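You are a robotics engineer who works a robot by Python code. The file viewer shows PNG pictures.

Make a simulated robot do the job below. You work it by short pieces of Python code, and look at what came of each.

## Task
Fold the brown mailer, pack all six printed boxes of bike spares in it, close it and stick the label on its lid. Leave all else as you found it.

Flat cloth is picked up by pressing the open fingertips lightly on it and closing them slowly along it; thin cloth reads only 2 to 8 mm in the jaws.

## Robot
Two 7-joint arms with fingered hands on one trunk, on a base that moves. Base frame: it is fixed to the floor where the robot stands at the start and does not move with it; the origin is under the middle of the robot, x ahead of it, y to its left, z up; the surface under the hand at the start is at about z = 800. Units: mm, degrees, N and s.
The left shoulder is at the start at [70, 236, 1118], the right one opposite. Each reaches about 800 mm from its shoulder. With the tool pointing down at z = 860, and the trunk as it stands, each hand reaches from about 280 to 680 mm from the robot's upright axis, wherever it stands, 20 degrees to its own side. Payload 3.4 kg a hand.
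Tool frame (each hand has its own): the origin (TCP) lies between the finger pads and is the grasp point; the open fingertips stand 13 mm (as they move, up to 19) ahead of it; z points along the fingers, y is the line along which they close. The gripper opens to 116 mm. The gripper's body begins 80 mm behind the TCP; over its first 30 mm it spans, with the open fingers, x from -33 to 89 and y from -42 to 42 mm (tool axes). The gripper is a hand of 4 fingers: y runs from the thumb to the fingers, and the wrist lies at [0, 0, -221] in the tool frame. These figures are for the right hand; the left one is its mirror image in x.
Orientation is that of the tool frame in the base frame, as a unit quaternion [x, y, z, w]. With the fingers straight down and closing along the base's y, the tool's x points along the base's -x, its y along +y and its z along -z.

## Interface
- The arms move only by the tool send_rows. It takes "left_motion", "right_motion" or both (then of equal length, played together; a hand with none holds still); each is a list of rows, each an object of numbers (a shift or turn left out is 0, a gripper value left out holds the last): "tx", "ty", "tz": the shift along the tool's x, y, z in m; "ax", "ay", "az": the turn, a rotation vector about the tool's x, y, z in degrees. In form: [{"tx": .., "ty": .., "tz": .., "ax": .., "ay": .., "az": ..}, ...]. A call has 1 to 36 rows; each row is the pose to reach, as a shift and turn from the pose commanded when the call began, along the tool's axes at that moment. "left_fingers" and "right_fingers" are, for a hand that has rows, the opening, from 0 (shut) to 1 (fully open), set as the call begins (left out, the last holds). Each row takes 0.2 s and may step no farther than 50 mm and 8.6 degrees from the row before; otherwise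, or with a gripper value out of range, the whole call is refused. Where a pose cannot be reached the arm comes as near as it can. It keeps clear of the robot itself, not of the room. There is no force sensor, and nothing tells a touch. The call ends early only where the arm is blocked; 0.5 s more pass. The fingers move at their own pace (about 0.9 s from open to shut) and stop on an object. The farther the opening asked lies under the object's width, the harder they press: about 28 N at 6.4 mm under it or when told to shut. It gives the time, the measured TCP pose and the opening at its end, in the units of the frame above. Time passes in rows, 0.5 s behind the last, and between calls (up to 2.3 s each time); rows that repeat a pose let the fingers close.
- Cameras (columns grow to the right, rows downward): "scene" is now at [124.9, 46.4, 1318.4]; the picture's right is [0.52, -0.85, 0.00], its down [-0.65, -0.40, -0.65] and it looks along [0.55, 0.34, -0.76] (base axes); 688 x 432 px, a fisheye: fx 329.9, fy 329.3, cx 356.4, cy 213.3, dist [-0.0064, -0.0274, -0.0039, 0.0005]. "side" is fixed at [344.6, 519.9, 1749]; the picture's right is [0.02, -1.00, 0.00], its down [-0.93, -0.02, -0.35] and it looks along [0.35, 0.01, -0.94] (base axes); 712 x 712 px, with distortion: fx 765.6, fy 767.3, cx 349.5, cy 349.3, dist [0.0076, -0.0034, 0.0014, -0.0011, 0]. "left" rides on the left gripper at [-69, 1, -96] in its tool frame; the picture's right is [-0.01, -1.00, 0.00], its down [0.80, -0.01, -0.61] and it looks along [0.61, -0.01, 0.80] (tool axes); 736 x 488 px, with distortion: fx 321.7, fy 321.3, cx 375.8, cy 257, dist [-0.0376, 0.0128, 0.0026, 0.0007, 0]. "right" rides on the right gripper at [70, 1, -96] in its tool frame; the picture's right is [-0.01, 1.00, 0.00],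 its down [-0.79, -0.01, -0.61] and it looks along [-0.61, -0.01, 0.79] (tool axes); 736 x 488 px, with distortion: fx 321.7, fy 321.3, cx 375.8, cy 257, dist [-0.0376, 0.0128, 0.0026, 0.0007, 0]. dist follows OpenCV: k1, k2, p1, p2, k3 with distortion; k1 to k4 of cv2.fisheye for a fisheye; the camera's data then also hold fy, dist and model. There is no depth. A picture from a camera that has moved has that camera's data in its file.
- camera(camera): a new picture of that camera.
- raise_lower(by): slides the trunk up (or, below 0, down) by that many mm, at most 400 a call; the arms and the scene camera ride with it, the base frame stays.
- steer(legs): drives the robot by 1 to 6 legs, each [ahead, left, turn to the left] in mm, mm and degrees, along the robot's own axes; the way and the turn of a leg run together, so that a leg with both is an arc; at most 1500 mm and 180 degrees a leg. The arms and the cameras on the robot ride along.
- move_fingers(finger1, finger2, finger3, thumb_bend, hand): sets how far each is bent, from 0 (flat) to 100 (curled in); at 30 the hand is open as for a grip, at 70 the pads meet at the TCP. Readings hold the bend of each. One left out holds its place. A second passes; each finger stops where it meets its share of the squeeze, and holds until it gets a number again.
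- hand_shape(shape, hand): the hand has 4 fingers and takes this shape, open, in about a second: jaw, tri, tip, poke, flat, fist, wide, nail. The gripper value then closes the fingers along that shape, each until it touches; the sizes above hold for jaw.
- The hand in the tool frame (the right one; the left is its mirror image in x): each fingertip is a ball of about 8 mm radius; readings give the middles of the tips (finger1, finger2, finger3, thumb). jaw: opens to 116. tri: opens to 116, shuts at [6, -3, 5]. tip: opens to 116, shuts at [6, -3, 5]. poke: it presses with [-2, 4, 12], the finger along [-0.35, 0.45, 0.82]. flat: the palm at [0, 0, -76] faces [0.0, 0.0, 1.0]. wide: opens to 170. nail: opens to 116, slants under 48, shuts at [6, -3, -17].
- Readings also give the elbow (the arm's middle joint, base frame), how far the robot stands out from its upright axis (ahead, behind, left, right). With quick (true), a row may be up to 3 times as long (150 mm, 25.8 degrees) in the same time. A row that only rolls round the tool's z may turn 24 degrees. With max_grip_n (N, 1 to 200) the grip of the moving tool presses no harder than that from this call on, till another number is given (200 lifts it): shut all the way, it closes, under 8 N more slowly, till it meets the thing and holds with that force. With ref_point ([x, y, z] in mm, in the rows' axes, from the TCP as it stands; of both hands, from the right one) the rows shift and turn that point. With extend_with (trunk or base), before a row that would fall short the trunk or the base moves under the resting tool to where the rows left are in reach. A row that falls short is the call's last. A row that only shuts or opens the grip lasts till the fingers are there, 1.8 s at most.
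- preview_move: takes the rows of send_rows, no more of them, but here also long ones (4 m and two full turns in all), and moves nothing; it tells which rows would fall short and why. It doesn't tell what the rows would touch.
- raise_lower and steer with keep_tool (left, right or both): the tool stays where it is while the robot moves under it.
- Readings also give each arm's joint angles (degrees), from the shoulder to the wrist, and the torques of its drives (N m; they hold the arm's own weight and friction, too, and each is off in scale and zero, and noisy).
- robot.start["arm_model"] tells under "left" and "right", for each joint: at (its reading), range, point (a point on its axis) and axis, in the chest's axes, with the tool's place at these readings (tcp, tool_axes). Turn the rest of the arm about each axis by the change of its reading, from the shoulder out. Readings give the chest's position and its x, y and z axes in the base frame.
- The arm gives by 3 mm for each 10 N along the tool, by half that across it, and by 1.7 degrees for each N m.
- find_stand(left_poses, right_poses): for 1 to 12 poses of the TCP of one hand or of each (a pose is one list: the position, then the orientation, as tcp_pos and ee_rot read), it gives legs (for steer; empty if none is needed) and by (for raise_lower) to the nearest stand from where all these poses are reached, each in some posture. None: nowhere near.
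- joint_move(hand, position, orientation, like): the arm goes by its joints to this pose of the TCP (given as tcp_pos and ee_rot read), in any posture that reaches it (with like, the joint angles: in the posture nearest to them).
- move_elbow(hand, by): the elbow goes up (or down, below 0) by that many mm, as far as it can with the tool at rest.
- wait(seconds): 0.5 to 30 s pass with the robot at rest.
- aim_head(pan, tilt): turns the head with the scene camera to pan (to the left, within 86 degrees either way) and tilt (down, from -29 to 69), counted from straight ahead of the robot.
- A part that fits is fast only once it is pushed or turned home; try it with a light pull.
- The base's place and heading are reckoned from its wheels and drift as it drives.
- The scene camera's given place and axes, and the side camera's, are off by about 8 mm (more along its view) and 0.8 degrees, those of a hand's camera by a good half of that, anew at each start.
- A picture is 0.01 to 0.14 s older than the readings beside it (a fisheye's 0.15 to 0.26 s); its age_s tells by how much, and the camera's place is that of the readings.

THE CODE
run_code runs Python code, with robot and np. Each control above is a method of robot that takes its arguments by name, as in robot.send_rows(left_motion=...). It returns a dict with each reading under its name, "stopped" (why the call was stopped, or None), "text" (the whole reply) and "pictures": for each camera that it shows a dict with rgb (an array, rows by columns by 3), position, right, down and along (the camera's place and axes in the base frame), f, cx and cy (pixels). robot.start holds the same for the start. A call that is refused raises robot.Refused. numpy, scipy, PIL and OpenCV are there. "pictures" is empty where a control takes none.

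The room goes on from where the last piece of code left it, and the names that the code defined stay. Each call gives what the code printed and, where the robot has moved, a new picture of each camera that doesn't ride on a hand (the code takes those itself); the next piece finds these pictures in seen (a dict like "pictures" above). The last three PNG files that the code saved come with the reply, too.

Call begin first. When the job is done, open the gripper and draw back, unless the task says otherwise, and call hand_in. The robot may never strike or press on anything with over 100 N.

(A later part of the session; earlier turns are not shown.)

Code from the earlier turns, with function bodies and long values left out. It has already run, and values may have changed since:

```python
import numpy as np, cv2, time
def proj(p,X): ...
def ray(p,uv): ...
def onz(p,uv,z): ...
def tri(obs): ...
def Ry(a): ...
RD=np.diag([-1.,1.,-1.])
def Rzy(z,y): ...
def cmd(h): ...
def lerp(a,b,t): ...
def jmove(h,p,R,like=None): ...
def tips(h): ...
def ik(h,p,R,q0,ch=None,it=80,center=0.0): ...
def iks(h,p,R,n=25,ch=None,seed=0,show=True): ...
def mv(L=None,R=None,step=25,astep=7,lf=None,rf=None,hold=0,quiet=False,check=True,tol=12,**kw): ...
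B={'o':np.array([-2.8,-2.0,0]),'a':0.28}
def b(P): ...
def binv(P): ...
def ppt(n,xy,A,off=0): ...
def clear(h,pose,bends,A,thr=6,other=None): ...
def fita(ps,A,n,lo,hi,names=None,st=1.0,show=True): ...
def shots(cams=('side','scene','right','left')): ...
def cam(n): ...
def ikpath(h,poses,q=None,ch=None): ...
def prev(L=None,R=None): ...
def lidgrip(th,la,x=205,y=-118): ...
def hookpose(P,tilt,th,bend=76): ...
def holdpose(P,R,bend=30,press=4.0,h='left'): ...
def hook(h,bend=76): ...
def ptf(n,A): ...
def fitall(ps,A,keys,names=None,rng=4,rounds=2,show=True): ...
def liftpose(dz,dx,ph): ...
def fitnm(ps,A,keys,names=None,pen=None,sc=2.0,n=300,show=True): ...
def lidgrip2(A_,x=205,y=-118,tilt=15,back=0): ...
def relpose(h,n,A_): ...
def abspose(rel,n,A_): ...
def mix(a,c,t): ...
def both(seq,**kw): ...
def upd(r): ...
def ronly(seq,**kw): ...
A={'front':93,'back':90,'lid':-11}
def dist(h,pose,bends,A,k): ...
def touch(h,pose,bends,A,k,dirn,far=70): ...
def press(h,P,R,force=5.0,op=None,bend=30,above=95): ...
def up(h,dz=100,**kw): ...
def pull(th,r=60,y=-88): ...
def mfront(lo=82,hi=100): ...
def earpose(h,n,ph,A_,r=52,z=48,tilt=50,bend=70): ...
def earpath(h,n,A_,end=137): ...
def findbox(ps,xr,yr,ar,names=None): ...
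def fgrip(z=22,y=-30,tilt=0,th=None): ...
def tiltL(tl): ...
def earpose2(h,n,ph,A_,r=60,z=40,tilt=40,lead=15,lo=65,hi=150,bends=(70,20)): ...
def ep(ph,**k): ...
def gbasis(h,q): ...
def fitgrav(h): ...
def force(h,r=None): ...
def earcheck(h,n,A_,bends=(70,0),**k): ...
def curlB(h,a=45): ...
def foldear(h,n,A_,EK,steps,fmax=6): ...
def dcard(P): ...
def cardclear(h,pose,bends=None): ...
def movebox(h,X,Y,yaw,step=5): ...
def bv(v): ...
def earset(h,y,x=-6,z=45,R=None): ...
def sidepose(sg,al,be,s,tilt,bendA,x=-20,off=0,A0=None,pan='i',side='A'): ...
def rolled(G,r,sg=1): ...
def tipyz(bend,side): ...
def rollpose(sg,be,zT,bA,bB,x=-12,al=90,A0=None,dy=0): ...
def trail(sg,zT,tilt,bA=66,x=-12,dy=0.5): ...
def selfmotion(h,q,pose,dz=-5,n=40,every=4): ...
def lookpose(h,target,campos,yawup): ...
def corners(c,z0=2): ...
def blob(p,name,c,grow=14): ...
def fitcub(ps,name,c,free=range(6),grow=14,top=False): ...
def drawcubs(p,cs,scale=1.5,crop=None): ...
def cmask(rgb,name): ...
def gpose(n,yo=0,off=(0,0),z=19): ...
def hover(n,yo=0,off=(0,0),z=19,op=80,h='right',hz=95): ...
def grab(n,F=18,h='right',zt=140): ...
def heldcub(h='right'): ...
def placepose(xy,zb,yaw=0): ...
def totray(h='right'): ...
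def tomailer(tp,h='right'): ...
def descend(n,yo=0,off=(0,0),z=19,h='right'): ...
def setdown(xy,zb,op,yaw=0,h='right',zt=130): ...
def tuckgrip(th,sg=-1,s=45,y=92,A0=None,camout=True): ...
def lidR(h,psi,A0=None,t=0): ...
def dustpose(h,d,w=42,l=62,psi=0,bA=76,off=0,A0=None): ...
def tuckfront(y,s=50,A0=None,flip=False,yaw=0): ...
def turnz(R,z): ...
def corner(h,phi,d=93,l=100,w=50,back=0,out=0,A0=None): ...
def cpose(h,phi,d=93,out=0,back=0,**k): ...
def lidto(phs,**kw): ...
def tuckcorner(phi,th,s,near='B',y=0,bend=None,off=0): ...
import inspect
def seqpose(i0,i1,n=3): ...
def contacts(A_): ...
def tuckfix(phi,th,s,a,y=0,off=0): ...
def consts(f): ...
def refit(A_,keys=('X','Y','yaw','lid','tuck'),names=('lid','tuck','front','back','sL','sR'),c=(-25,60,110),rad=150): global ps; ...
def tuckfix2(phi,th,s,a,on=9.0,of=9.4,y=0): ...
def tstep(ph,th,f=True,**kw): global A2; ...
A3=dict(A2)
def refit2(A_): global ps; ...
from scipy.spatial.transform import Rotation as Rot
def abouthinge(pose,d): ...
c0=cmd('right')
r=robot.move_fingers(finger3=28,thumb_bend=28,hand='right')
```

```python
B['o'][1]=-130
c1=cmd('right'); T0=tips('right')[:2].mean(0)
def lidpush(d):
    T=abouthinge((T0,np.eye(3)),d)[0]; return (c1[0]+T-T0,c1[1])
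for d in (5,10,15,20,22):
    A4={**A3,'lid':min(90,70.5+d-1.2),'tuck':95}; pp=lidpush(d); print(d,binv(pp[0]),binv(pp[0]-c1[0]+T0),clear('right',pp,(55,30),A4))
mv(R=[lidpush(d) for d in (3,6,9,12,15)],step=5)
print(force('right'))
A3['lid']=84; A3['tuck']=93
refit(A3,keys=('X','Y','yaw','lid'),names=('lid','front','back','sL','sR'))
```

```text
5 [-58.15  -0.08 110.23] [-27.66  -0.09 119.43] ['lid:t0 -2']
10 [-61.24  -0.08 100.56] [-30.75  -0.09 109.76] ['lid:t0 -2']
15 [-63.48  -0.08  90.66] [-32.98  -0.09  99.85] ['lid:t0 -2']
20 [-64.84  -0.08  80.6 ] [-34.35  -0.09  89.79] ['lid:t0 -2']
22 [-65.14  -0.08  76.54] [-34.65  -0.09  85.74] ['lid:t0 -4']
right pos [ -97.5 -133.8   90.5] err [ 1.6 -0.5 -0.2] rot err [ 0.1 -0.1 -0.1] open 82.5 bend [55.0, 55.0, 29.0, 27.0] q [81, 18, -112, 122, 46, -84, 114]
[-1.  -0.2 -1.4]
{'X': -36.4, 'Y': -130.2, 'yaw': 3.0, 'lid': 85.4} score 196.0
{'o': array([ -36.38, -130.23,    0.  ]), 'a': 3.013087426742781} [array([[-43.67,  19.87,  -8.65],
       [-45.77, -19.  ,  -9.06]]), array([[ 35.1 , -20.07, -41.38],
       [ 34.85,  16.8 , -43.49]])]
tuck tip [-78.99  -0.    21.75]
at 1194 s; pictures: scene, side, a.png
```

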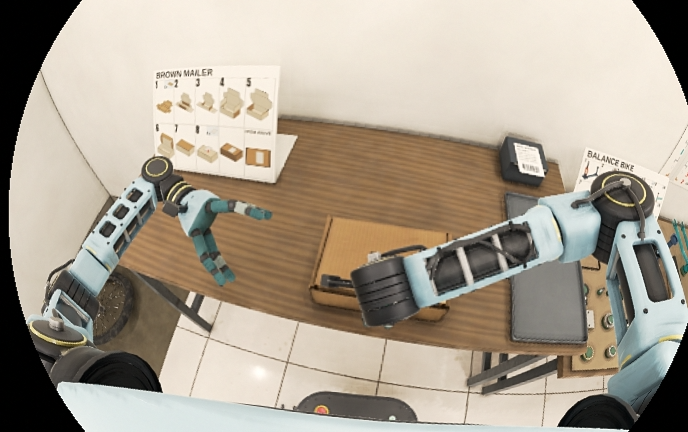

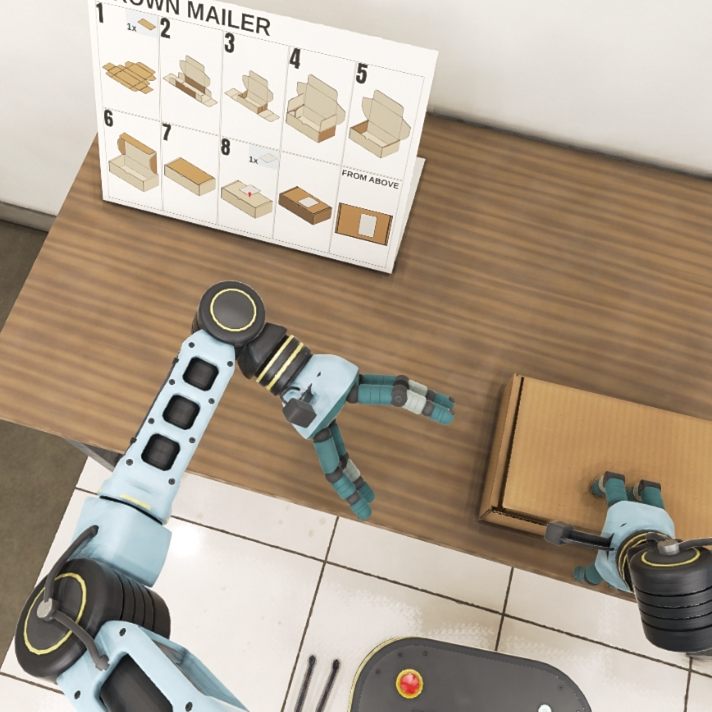

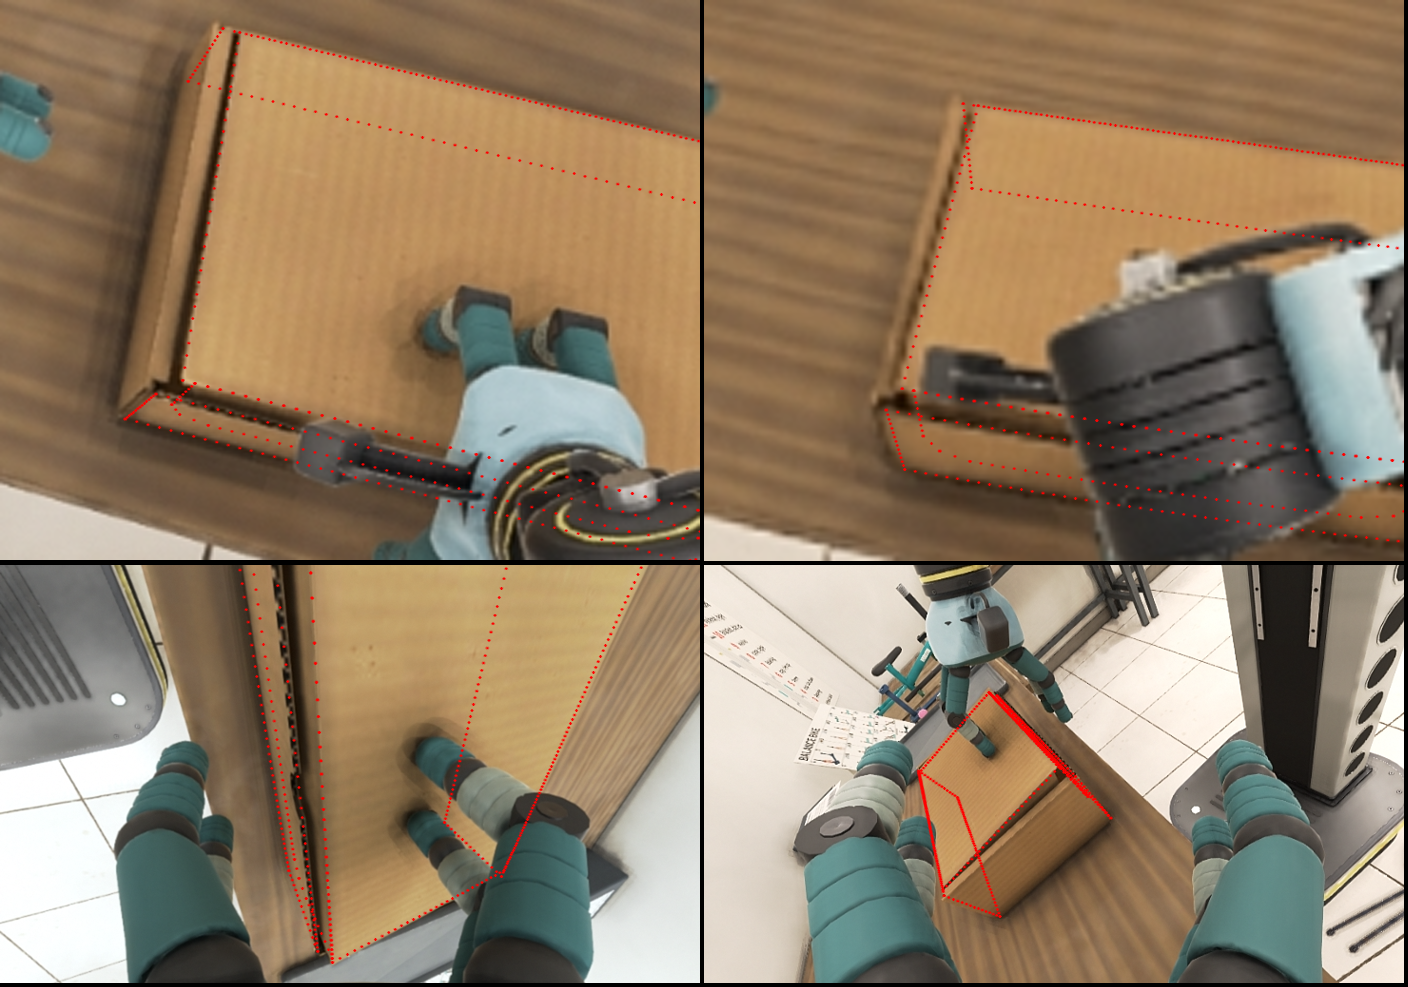

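```python
for d in (17,19,20.5,22,23):
    mv(R=lidpush(d),step=3,quiet=True); f=force('right'); print(d,f,binv(tips('right')[:2].mean(0)))
    if f[2]<-9: break
A3['lid']=91
refit(A3,keys=('X','Y','yaw','lid'),names=('lid','front','back','sL','sR'))
```

```text
17 [-0.   0.2 -3.9] [-33.3   -0.29  95.56]
19 [-0.4  0.3 -3.3] [-34.25   0.27  90.07]
20.5 [-0.3  1.  -3. ] [-33.11  -0.71  86.47]
22 [ 0.3  0.  -0.9] [-30.71  -0.96  87.68]
23 [-0.1  0.1 -4.3] [-33.4   -0.48  85.4 ]
{'X': -35.5, 'Y': -129.3, 'yaw': 2.7, 'lid': 91.3} score 210.3
{'o': array([ -35.48, -129.32,    0.  ]), 'a': 2.6689698580774746} [array([[-42.66,  17.55,  -9.14],
       [-43.87, -20.63,  -8.28]]), array([[ 28.06, -22.48, -47.11],
       [ 27.56,  14.38, -49.36]])]
tuck tip [-72.19   0.     5.46]
at 1198 s; pictures: scene, side, a.png
```

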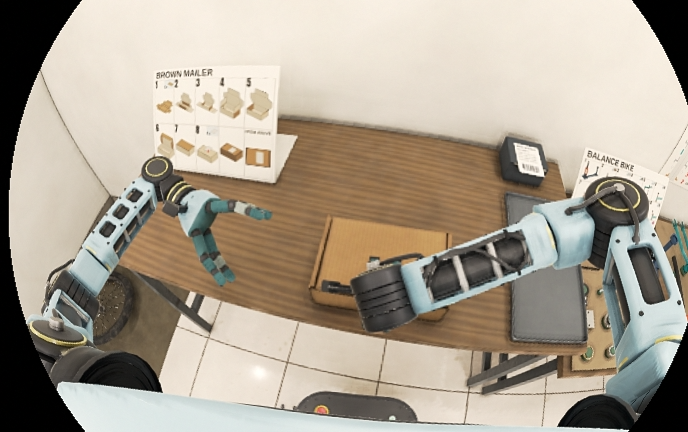

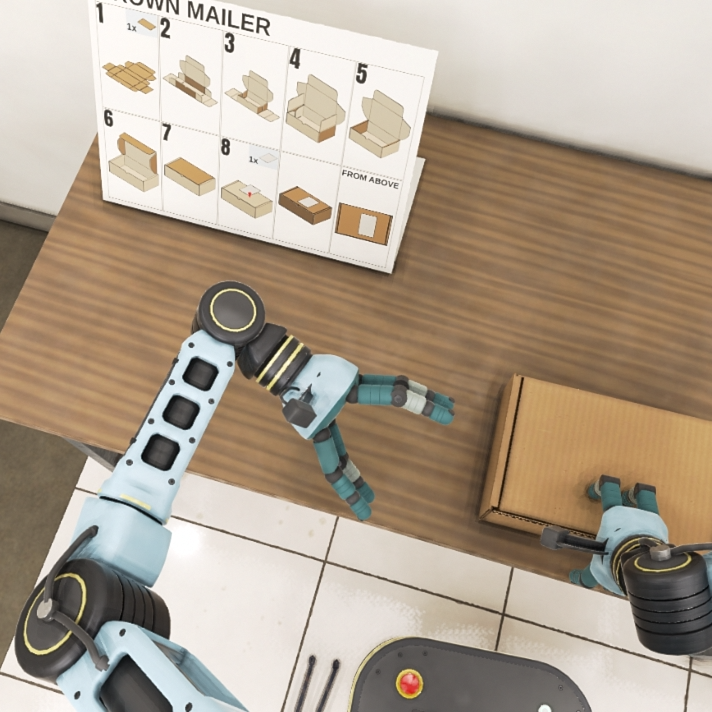

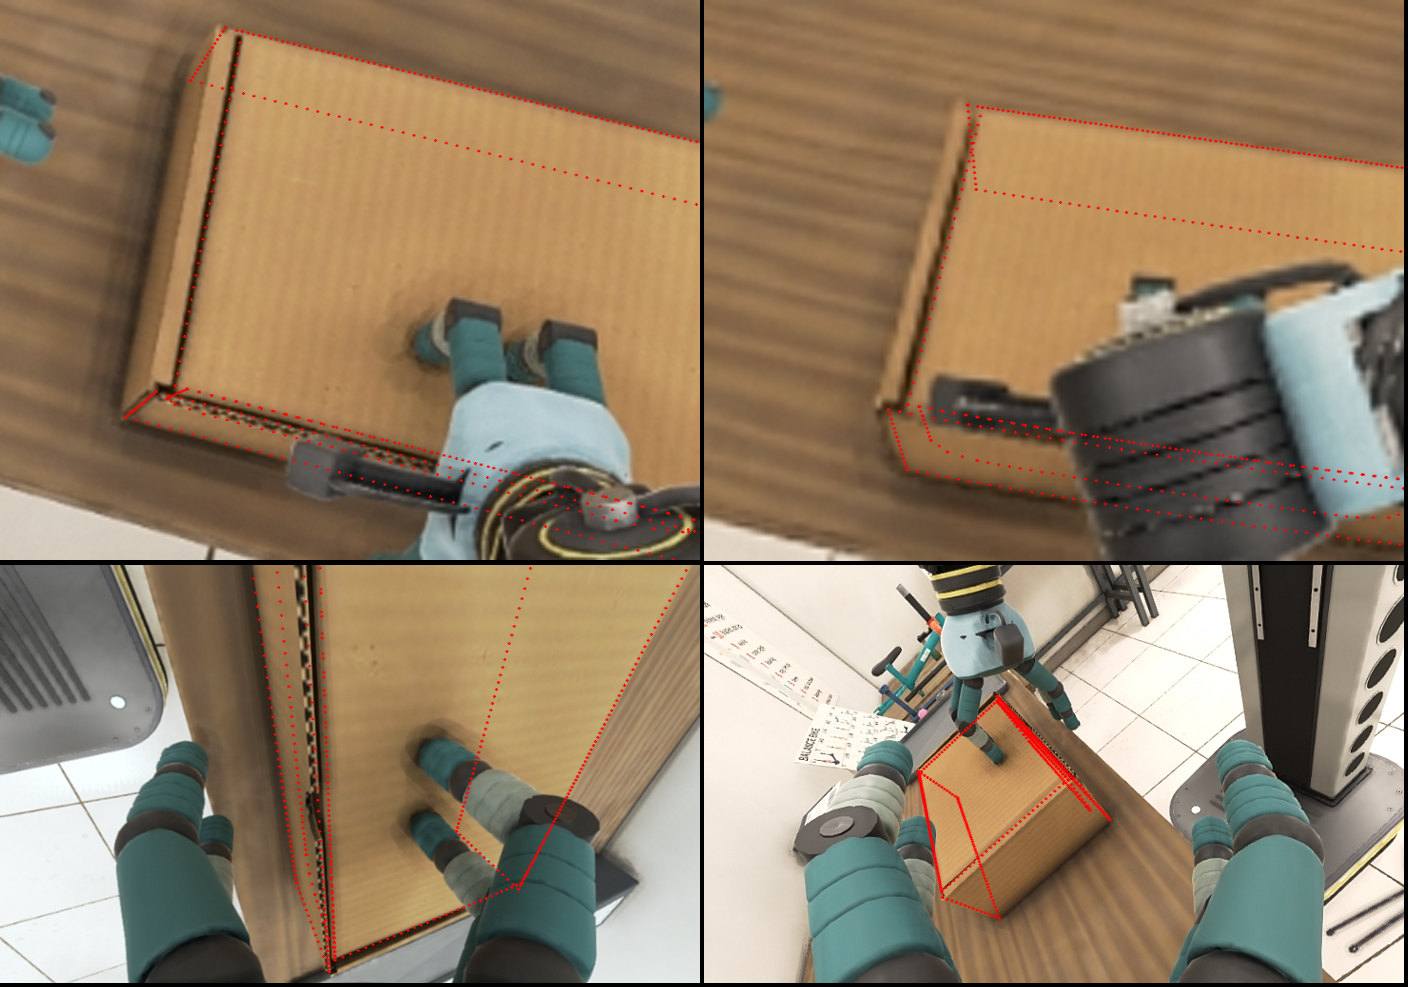

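```python
p,R=cmd('right')
mv(R=(p+[0,0,12],R),step=3); mv(R=(p+[0,0,100],R),step=20)
robot.wait(seconds=2)
ps=shots(); A3['lid']=fita(ps,A3,'lid',70,95,names=['lid'],st=0.25)
refit(A3,keys=('X','Y','yaw','lid'),names=('lid','front','back','sL','sR'),c=(0,0,70),rad=200)
```

```text
right pos [-100.  -135.1   87. ] err [ 0.9 -1.7  0.2] rot err [ 0.1  0.  -0.1] open 82.6 bend [55.0, 55.0, 29.0, 27.0] q [82, 18, -113, 122, 46, -83, 115]
right pos [ -99.9 -135.1  174.7] err [ 1.  -1.7 -0.1] rot err [ 0.1 -0.1  0. ] open 82.6 bend [55.0, 55.0, 29.0, 27.0] q [90, 21, -102, 129, 59, -90, 112]
lid [(91.0, 33.8), (93.0, 30.8), (73.5, -5.2)]
{'X': -35.7, 'Y': -129.5, 'yaw': 3.1, 'lid': 90.9} score 222.8
{'o': array([ -35.72, -129.52,    0.  ]), 'a': 3.12218523857554} [array([[ -43.45,   17.75, -105.15],
       [ -44.66,  -20.63, -105.41]]), array([[-68.73, -21.77, -40.54],
       [-69.17,  15.1 , -42.61]])]
tuck tip [-72.64   0.     6.42]
at 1203 s; pictures: scene, side, a.png
```

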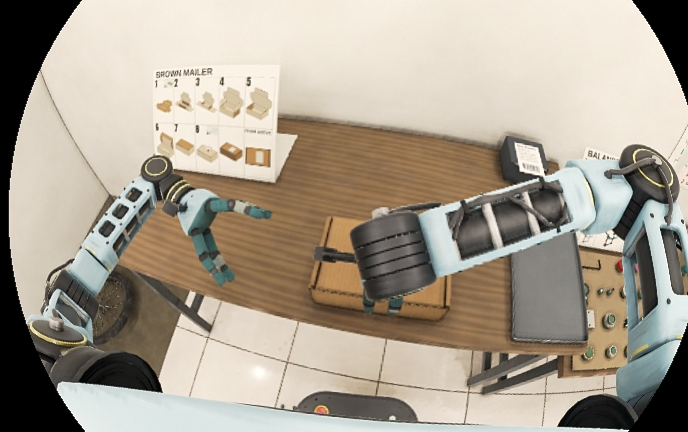

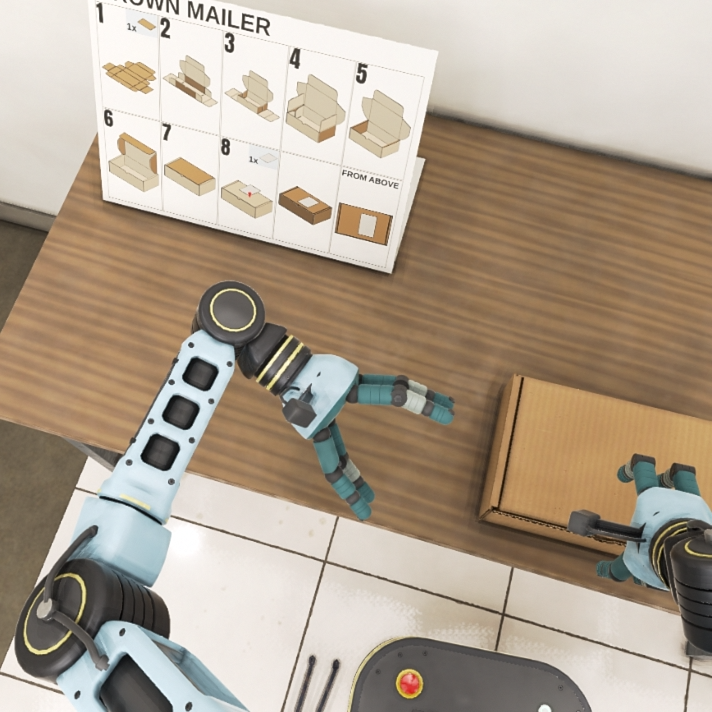

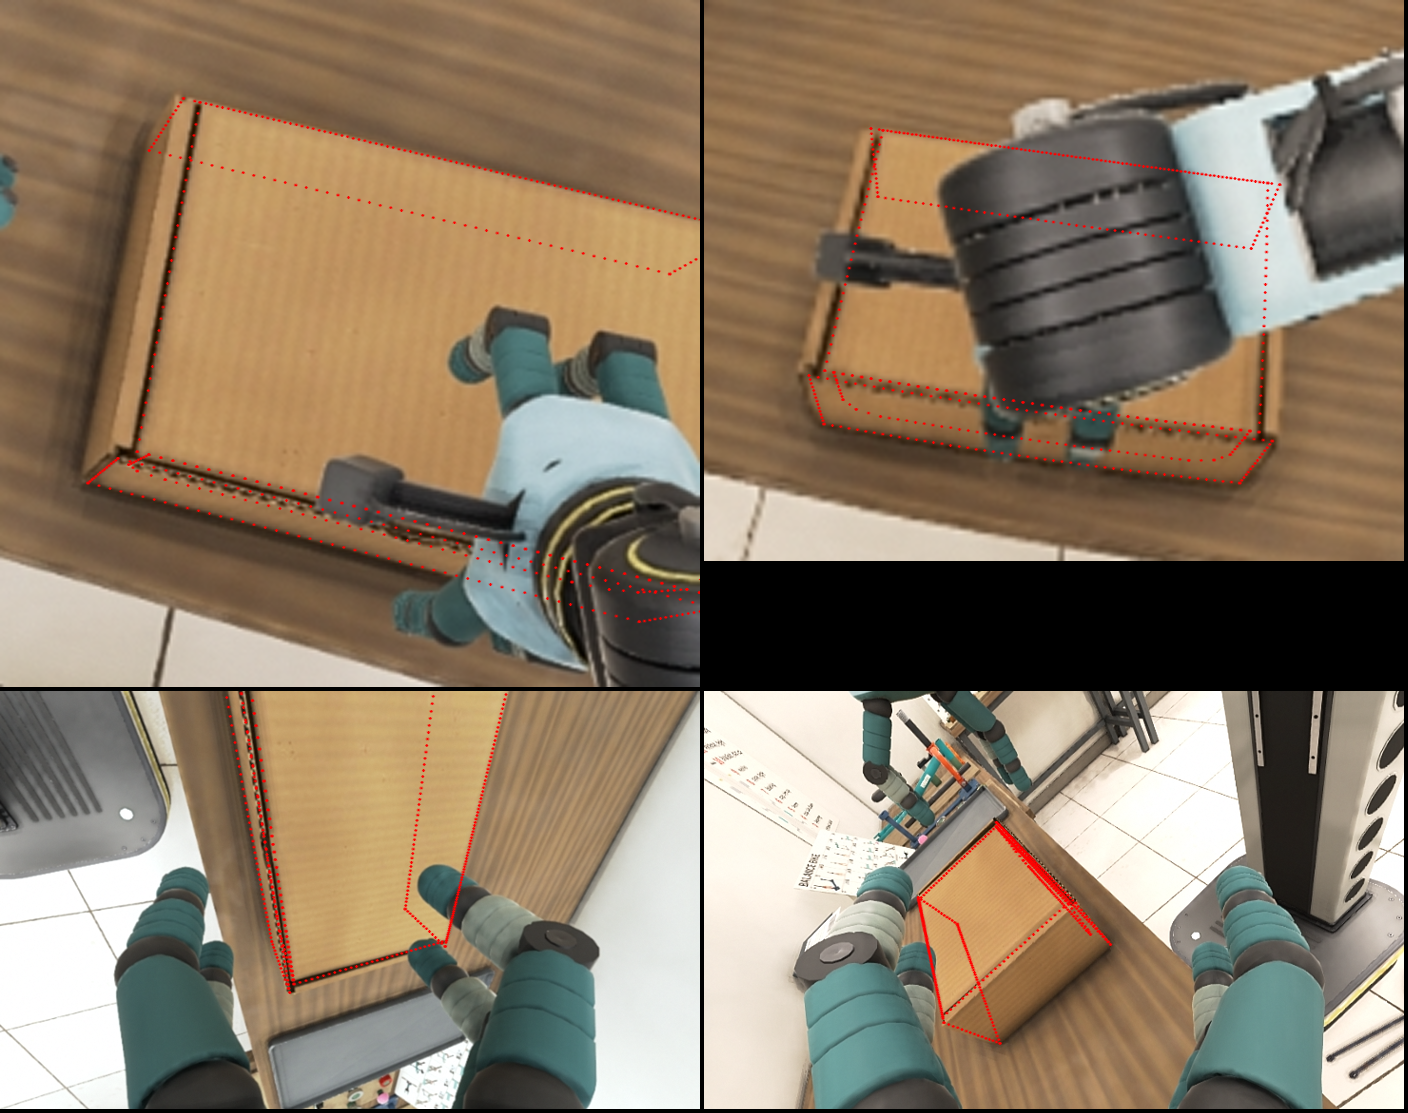

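```python
A.update(lid=91,tuck=90)
print(RD)
p,R=cmd('right')
tgt=(np.array([110.,-470,170]),RD)
path=[lerp((p+[0,0,20],R),tgt,t) for t in np.linspace(0,1,9)]
ikpath('right',path)
print(prev(R=path))
```

```text
[[-1.  0.  0.]
 [ 0.  1.  0.]
 [ 0.  0. -1.]]
   q [94, 20, -101, 128, 64, -89, 112] m 16 err 0.0 0.0 elbow [ -94. -422.  452.] wrist [-192. -139.  396.]
   q [94, 33, -102, 132, 64, -83, 92] m 12 err 0.0 0.0 elbow [-110. -485.  451.] wrist [-156. -188.  397.]
   q [90, 46, -98, 131, 65, -80, 68] m 13 err 0.0 0.0 elbow [-138. -538.  432.] wrist [-119. -236.  398.]
   q [84, 55, -92, 128, 69, -78, 44] m 16 err 0.0 0.0 elbow [-166. -572.  419.] wrist [ -80. -281.  398.]
   q [81, 61, -87, 121, 74, -78, 20] m 23 err 0.0 0.0 elbow [-186. -591.  413.] wrist [ -41. -323.  398.]
   q [78, 63, -84, 113, 79, -79, -2] m 31 err 0.0 0.0 elbow [-196. -599.  411.] wrist [  -2. -363.  397.]
   q [78, 63, -82, 103, 83, -81, -23] m 34 err 0.0 0.0 elbow [-196. -598.  410.] wrist [  36. -401.  396.]
   q [78, 61, -83, 91, 85, -84, -43] m 31 err 0.0 0.0 elbow [-188. -592.  410.] wrist [  74. -437.  394.]
   q [80, 57, -84, 78, 85, -87, -64] m 28 err 0.0 0.0 elbow [-174. -579.  412.] wrist [ 110. -470.  391.]
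ok
None
at 1203 s; pictures: scene, side
```

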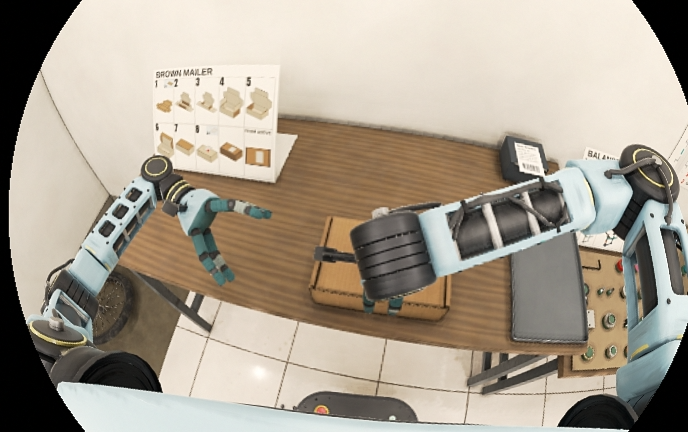

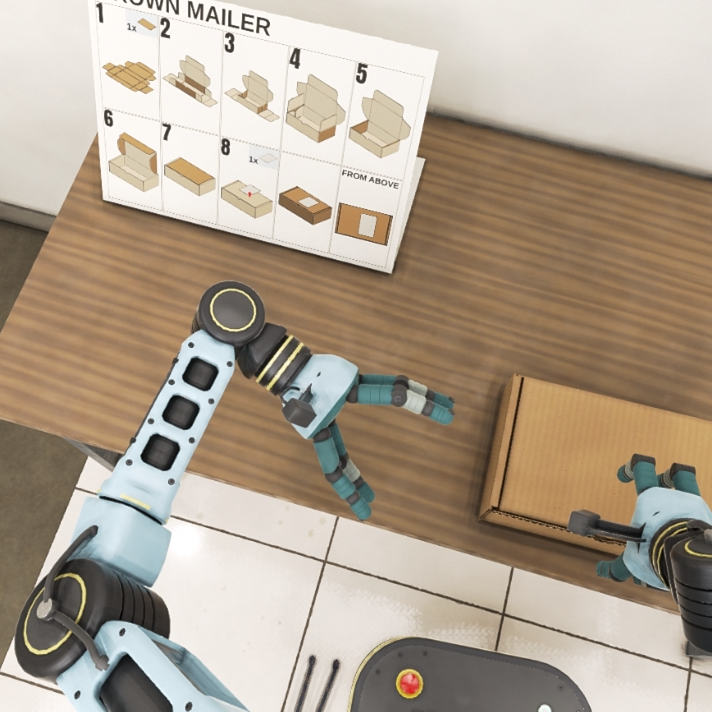

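```python
mv(R=path,rf=1.0)
P1=cam('right')
mv(R=(np.array([180.,-440,150]),RD@Ry(0)))
P2=cam('right')
from PIL import Image
def sv(p,name,box=None,k=2):
    im=Image.fromarray(np.asarray(p['rgb'],np.uint8))
    if box: im=im.crop(box)
    im=im.resize((int(im.width*k),int(im.height*k)),Image.BICUBIC); im.save(name)
sv(P1,'p1.png',k=1.6); sv(P2,'p2.png',k=1.6)
```

```text
right pos [ 110.7 -472.4  172.5] err [ 0.7 -2.4  2.5] rot err [-0.1 -0.  -0.1] open 116.1 bend [30.0, 30.0, 30.0, 27.0] q [93, 57, -104, 78, 94, -79, -64]
right pos [ 180.7 -440.5  151.3] err [ 0.7 -0.5  1.3] rot err [-0.   0.  -0.1] open 116.1 bend [30.0, 30.0, 30.0, 27.0] q [87, 36, -100, 47, 97, -79, -74]
at 1209 s; pictures: scene, side, p1.png, p2.png
```

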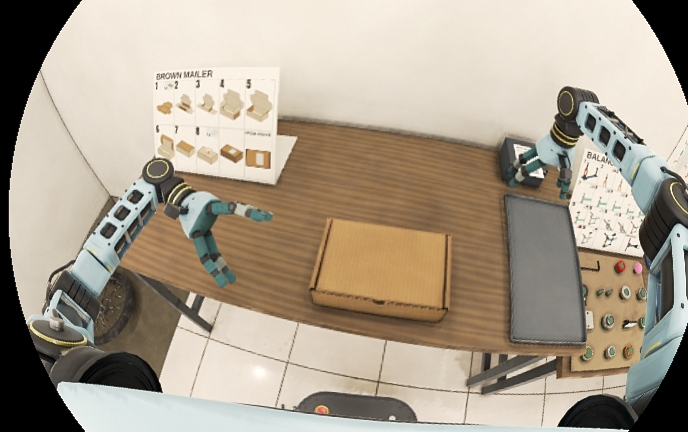

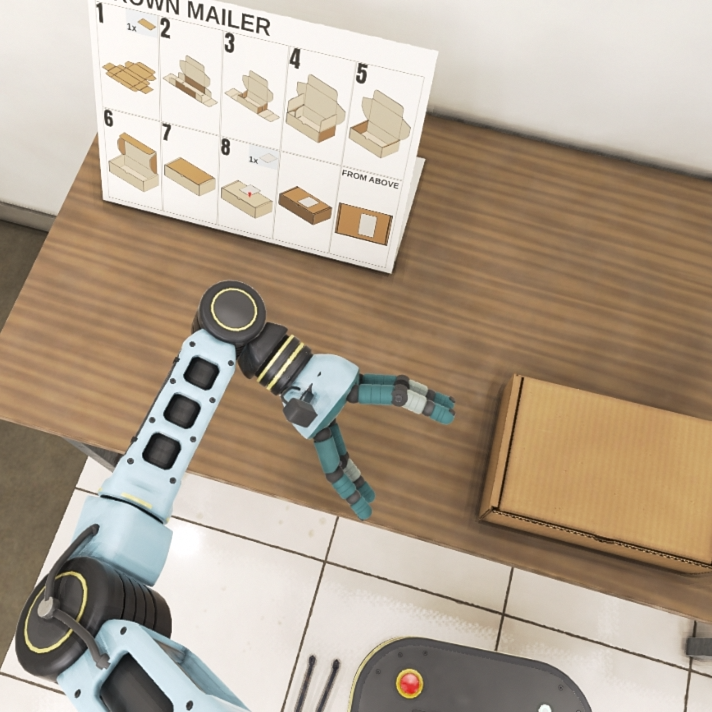

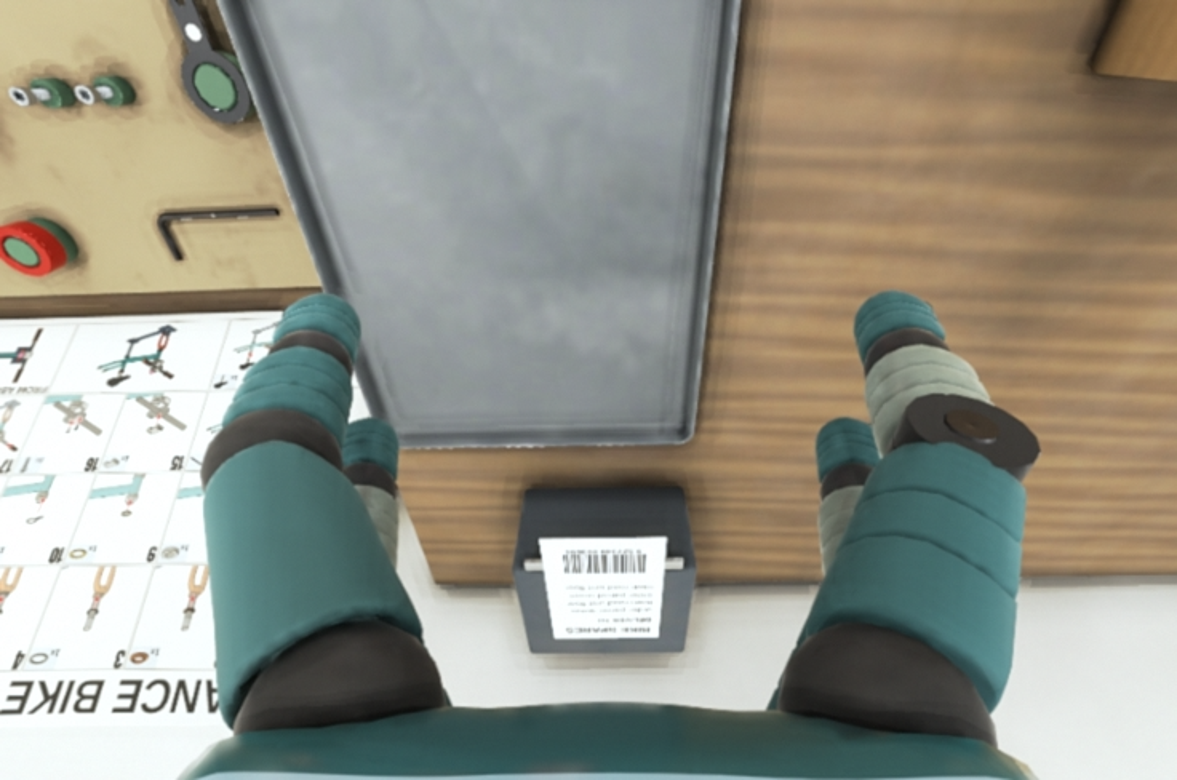

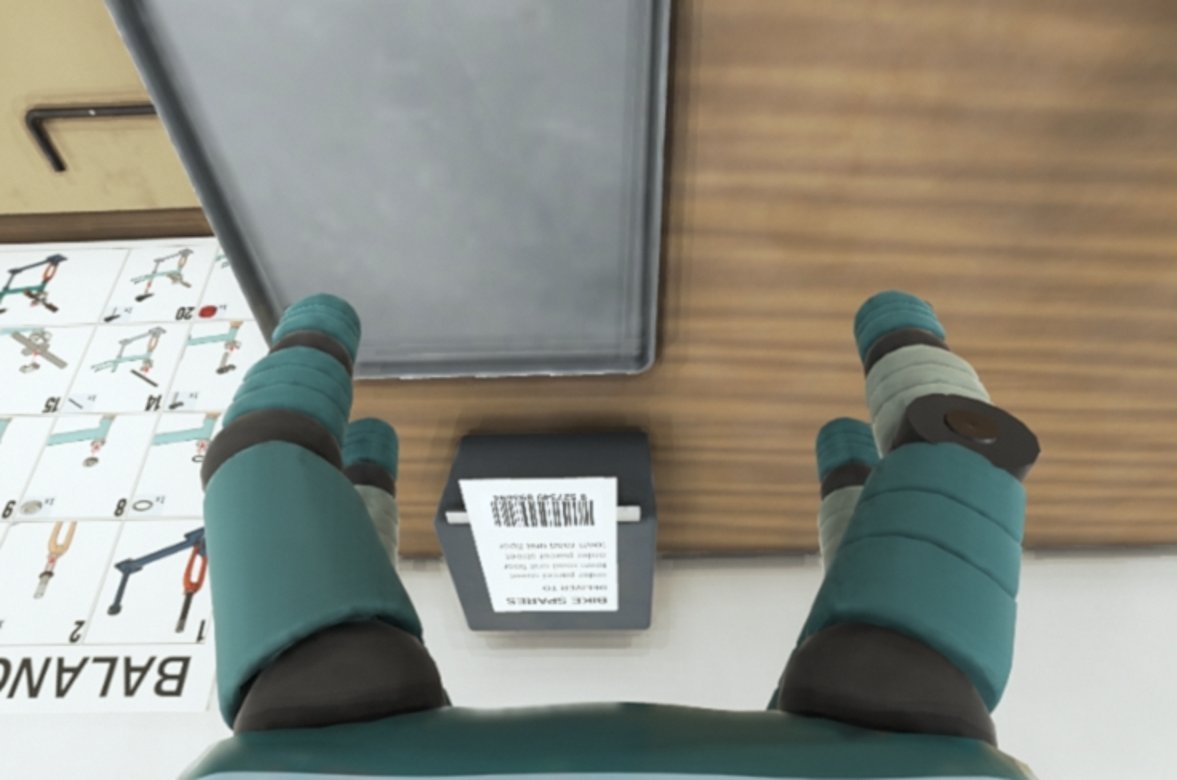

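```python
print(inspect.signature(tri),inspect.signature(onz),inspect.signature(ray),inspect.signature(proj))
c1_=np.array([[539,538],[667,537],[658,638],[553,639]])/1.6
c2_=np.array([[459,480],[616,477],[618,610],[493,612]])/1.6
for u,v in zip(c1_,c2_):
    try: print(tri([P1,P2],[u,v]))
    except Exception as e: print(e); print(tri(P1,u,P2,v))
sv(P2,'p2.png',box=(250,250,440,410),k=6)
```

```text
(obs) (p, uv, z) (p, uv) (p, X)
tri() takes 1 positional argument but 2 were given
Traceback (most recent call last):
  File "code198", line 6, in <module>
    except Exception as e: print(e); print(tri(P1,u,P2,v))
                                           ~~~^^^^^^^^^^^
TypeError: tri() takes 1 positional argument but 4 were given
at 1209 s; pictures: none, as the robot has not moved
```

```python
for u,v in zip(c1_,c2_):
    print(tri([(P1,u),(P2,v)]))
sv(P2,'p2.png',box=(250,250,440,410),k=6)
def prow(h='right'):
    r=robot.wait(seconds=0.5); upd(r); return r
```

```text
(array([ 278.69, -509.08,   80.36]), [0.4, 0.4])
(array([ 273.6 , -435.43,   83.68]), [0.5, 0.5])
(array([ 379.87, -433.2 ,   85.77]), [0.0, 0.0])
(array([ 384.58, -506.74,   84.11]), [0.1, 0.1])
at 1209 s; pictures: p2.png
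```

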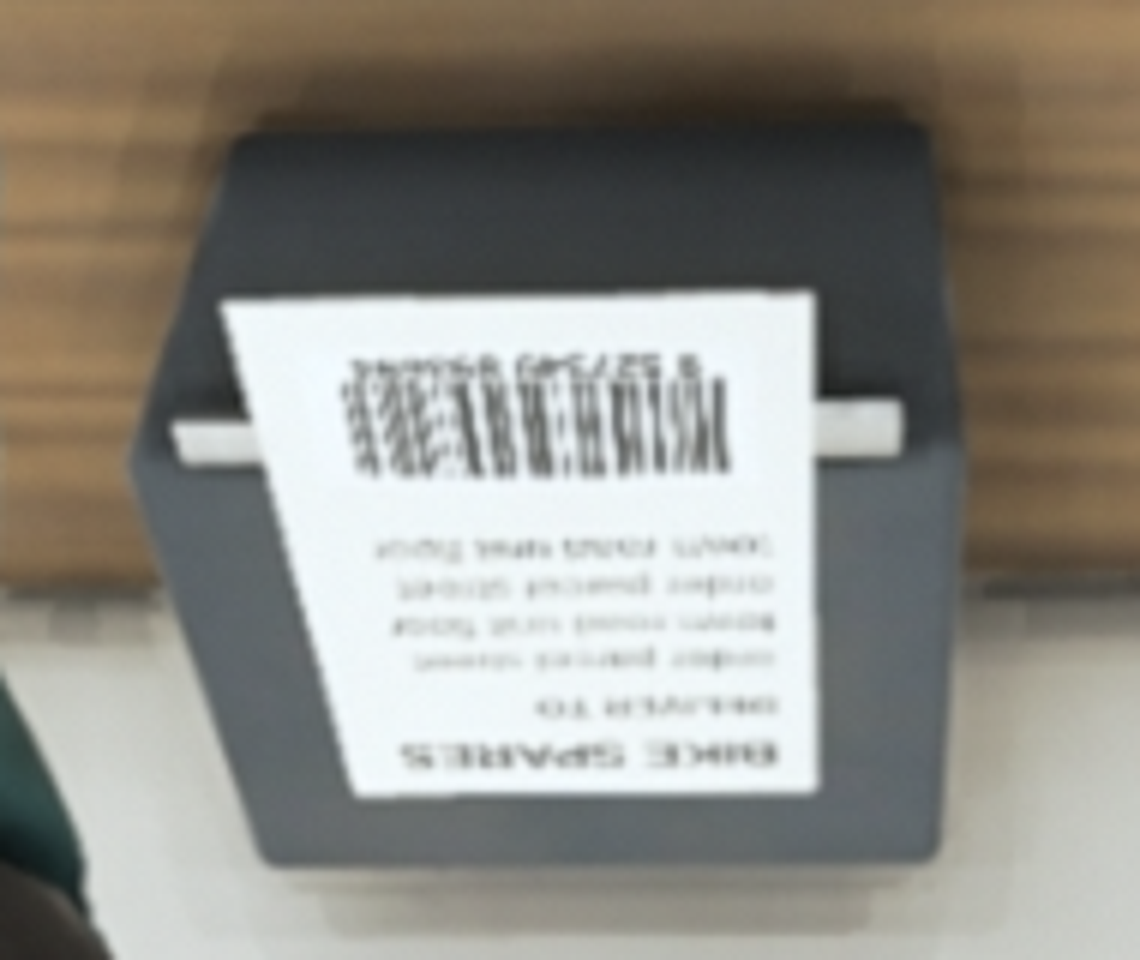

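```python
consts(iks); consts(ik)
def Rlab(tilt,yaw=0,upA=True):
    z=np.array([np.cos(np.radians(tilt)),0,-np.sin(np.radians(tilt))]); y=np.array([np.sin(np.radians(tilt)),0,np.cos(np.radians(tilt))])
    Q=Rot.from_euler('z',yaw,degrees=True).as_matrix()
    return Rzy(Q@z,Q@(y if upA else -y))
print(robot.start['arm_model']['right']['range'])
for upA in (True,False):
    print('upA',upA,'pick'); iks('right',np.array([280.,-471,83]),Rlab(10,0,upA),n=12)
    print('place'); iks('right',b([-45,-10,98]),Rlab(45,3,upA),n=12)
```

```text
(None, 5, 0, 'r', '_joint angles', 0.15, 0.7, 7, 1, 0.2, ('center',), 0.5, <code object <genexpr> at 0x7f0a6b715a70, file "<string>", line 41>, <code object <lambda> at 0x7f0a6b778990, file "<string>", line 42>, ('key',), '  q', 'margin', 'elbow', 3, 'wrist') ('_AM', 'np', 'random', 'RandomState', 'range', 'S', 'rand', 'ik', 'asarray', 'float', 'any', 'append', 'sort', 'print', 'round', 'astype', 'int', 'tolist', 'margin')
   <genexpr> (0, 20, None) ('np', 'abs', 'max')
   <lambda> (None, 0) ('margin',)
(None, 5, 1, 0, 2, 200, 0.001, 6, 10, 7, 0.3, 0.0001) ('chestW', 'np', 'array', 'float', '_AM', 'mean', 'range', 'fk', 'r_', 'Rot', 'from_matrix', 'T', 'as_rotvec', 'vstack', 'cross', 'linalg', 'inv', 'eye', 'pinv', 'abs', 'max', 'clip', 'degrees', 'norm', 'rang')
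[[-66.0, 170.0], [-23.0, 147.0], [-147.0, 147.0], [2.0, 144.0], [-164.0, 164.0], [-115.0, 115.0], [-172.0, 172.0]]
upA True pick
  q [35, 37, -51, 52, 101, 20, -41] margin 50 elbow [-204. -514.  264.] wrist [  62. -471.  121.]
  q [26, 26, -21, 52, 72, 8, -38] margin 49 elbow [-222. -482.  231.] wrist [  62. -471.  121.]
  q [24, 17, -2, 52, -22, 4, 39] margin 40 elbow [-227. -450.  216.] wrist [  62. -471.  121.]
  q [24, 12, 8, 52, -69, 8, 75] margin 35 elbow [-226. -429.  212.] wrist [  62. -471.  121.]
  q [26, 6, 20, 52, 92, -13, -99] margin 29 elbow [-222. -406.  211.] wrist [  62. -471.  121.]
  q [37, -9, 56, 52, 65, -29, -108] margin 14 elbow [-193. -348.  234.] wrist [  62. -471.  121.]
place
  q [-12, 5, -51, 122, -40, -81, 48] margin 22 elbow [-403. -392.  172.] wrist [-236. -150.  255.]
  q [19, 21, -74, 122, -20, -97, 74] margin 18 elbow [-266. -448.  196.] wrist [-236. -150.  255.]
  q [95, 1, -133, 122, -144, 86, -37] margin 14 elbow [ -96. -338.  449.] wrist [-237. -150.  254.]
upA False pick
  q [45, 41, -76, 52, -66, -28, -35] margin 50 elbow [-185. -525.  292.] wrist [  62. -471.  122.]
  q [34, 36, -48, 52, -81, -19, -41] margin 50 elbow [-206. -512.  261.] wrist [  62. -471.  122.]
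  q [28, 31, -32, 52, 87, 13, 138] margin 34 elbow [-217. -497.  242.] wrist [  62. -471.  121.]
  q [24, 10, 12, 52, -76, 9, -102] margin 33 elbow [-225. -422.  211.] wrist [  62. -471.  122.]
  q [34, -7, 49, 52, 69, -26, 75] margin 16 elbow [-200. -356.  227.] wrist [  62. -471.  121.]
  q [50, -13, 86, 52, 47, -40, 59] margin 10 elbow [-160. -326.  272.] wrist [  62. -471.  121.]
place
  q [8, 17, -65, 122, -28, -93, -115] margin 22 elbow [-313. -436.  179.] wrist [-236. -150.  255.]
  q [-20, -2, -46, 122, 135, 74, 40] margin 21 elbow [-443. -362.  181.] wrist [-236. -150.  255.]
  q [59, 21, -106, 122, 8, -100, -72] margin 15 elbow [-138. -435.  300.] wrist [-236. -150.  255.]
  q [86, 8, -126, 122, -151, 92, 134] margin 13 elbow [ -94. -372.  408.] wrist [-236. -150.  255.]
at 1209 s; pictures: none, as the robot has not moved
```

```python
mv(R=(np.array([90.,-400,270]),RD))
pp=np.array([190.,-410,260]); Rp=Rlab(5,0,False)
print(iks('right',pp,Rp,n=14))
print(ik('right',pp,Rp,[55,41,-90,70,-66,-35,-25]))
```

```text
right pos [  91.6 -402.2  271.4] err [ 1.6 -2.2  1.4] rot err [ 0.  -0.3 -0. ] open 116.1 bend [30.0, 30.0, 30.0, 27.0] q [104, 54, -100, 87, 98, -91, -51]
  q [19, 58, -36, 112, -26, -43, -95] margin 32 elbow [-269. -600.  298.] wrist [ -31. -410.  279.]
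  q [54, 69, -79, 112, -27, -51, -74] margin 32 elbow [-235. -617.  370.] wrist [ -31. -410.  279.]
  q [25, 62, -44, 112, 154, 45, 91] margin 10 elbow [-261. -607.  315.] wrist [ -31. -410.  279.]
  q [10, -16, 22, 112, 19, -36, 144] margin 7 elbow [-302. -311.  182.] wrist [ -31. -410.  279.]
  q [9, -13, 20, 112, -162, 35, -31] margin 2 elbow [-305. -325.  178.] wrist [ -31. -410.  279.]
[(array([ 18.97,  58.49, -35.83, 111.74, -25.78, -43.26, -94.54]), array([[-372.7 , -318.2 ,  439.19],
       [-365.54, -384.72,  439.12],
       [-344.1 , -452.66,  398.44],
       [-268.59, -599.68,  297.68],
       [-181.3 , -551.04,  281.33],
       [ -30.55, -410.06,  279.38],
       [  24.24, -410.02,  274.55]])), (array([ 54.17,  68.9 , -78.52, 111.75, -26.71, -50.77, -73.97]), array([[-372.7 , -318.2 ,  439.19],
       [-365.54, -384.72,  439.06],
       [-333.42, -458.17,  421.65],
       [-235.18, -616.9 ,  370.42],
       [-156.78, -563.69,  334.74],
       [ -30.55, -410.04,  279.39],
       [  24.24, -410.02,  274.55]])), (array([ 24.83,  61.98, -43.58, 111.72, 153.6 ,  45.08,  90.83]), array([[-372.7 , -318.2 ,  439.19],
       [-365.54, -384.72,  439.11],
       [-341.59, -454.9 ,  404.  ],
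       [-260.74, -606.66,  315.11],
       [-175.53, -556.16,  294.12],
       [ -30.56, -409.98,  279.31],
       [  24.24, -410.02,  274.55]])), (array([  9.73, -16.15,  21.67, 111.73,  19.26, -35.83, 144.12]), array([[-372.7 , -318.2 ,  439.19],
       [-365.53, -384.72,  439.13],
       [-354.77, -360.45,  361.5 ],
       [-302.02, -311.14,  181.91],
       [-205.83, -339.22,  196.38],
       [ -30.56, -410.02,  279.3 ],
       [  24.24, -410.02,  274.55]])), (array([   8.58,  -13.15,   19.5 ,  111.72, -162.4 ,   34.91,  -31.07]), array([[-372.7 , -318.2 ,  439.19],
       [-365.53, -384.72,  439.13],
       [-355.71, -364.72,  360.17],
       [-304.97, -324.51,  177.75],
       [-207.98, -349.02,  193.33],
       [ -30.55, -410.01,  279.4 ],
       [  24.24, -410.02,  274.55]]))]
(array([ 62.7 ,  69.25, -88.28, 111.75, -26.53, -52.02, -70.77]), np.float64(2.052651616188073e-06), np.float64(1.4458403360315399e-06), array([[-372.7 , -318.2 ,  439.19],
       [-365.53, -384.72,  439.05],
       [-331.52, -458.16,  425.6 ],
       [-229.27, -616.85,  382.82],
       [-152.44, -563.65,  343.83],
       [ -30.55, -410.04,  279.39],
       [  24.24, -410.02,  274.55]]))
at 1211 s; pictures: scene, side
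```

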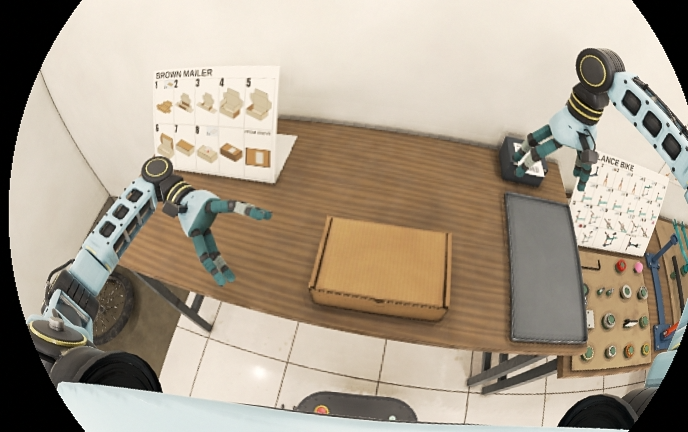

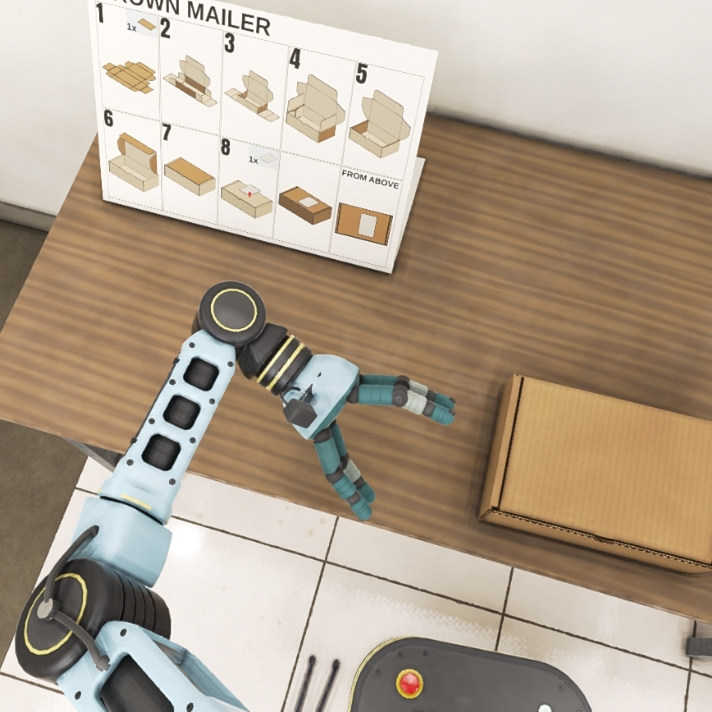

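```python
jmove('right',pp,Rp,like=[62,69,-88,112,-26,-52,-71])
tg=(np.array([205.,-465,100]),Rlab(5,0,False))
ikpath('right',[lerp((pp,Rp),tg,t) for t in (0.3,0.6,1)])
mv(R=tg)
P3=cam('right'); sv(P3,'p3.png',k=1.6)
```

```text
right pos [ 190.3 -410.7  260. ] err [ 0.3 -0.7 -0. ] rot err [ 0.1 -0.   0.1] open 116.1 bend [30.0, 30.0, 30.0, 27.0] q [61, 70, -86, 112, -27, -52, -71]
   q [53, 67, -84, 104, -36, -49, -64] m 40 err 0.0 0.0 elbow [-231. -612.  360.] wrist [ -26. -427.  231.]
   q [42, 63, -76, 95, -46, -46, -57] m 49 err 0.0 0.0 elbow [-236. -602.  331.] wrist [ -22. -443.  183.]
   q [34, 55, -71, 79, -62, -42, -44] m 65 err 0.0 0.0 elbow [-236. -580.  295.] wrist [ -16. -465.  119.]
right pos [ 205.1 -464.9  100.2] err [0.1 0.1 0.2] rot err [ 0.2 -0.1  0.1] open 116.1 bend [30.0, 30.0, 30.0, 27.0] q [46, 56, -89, 80, -58, -47, -39]
at 1215 s; pictures: scene, side, p3.png
```

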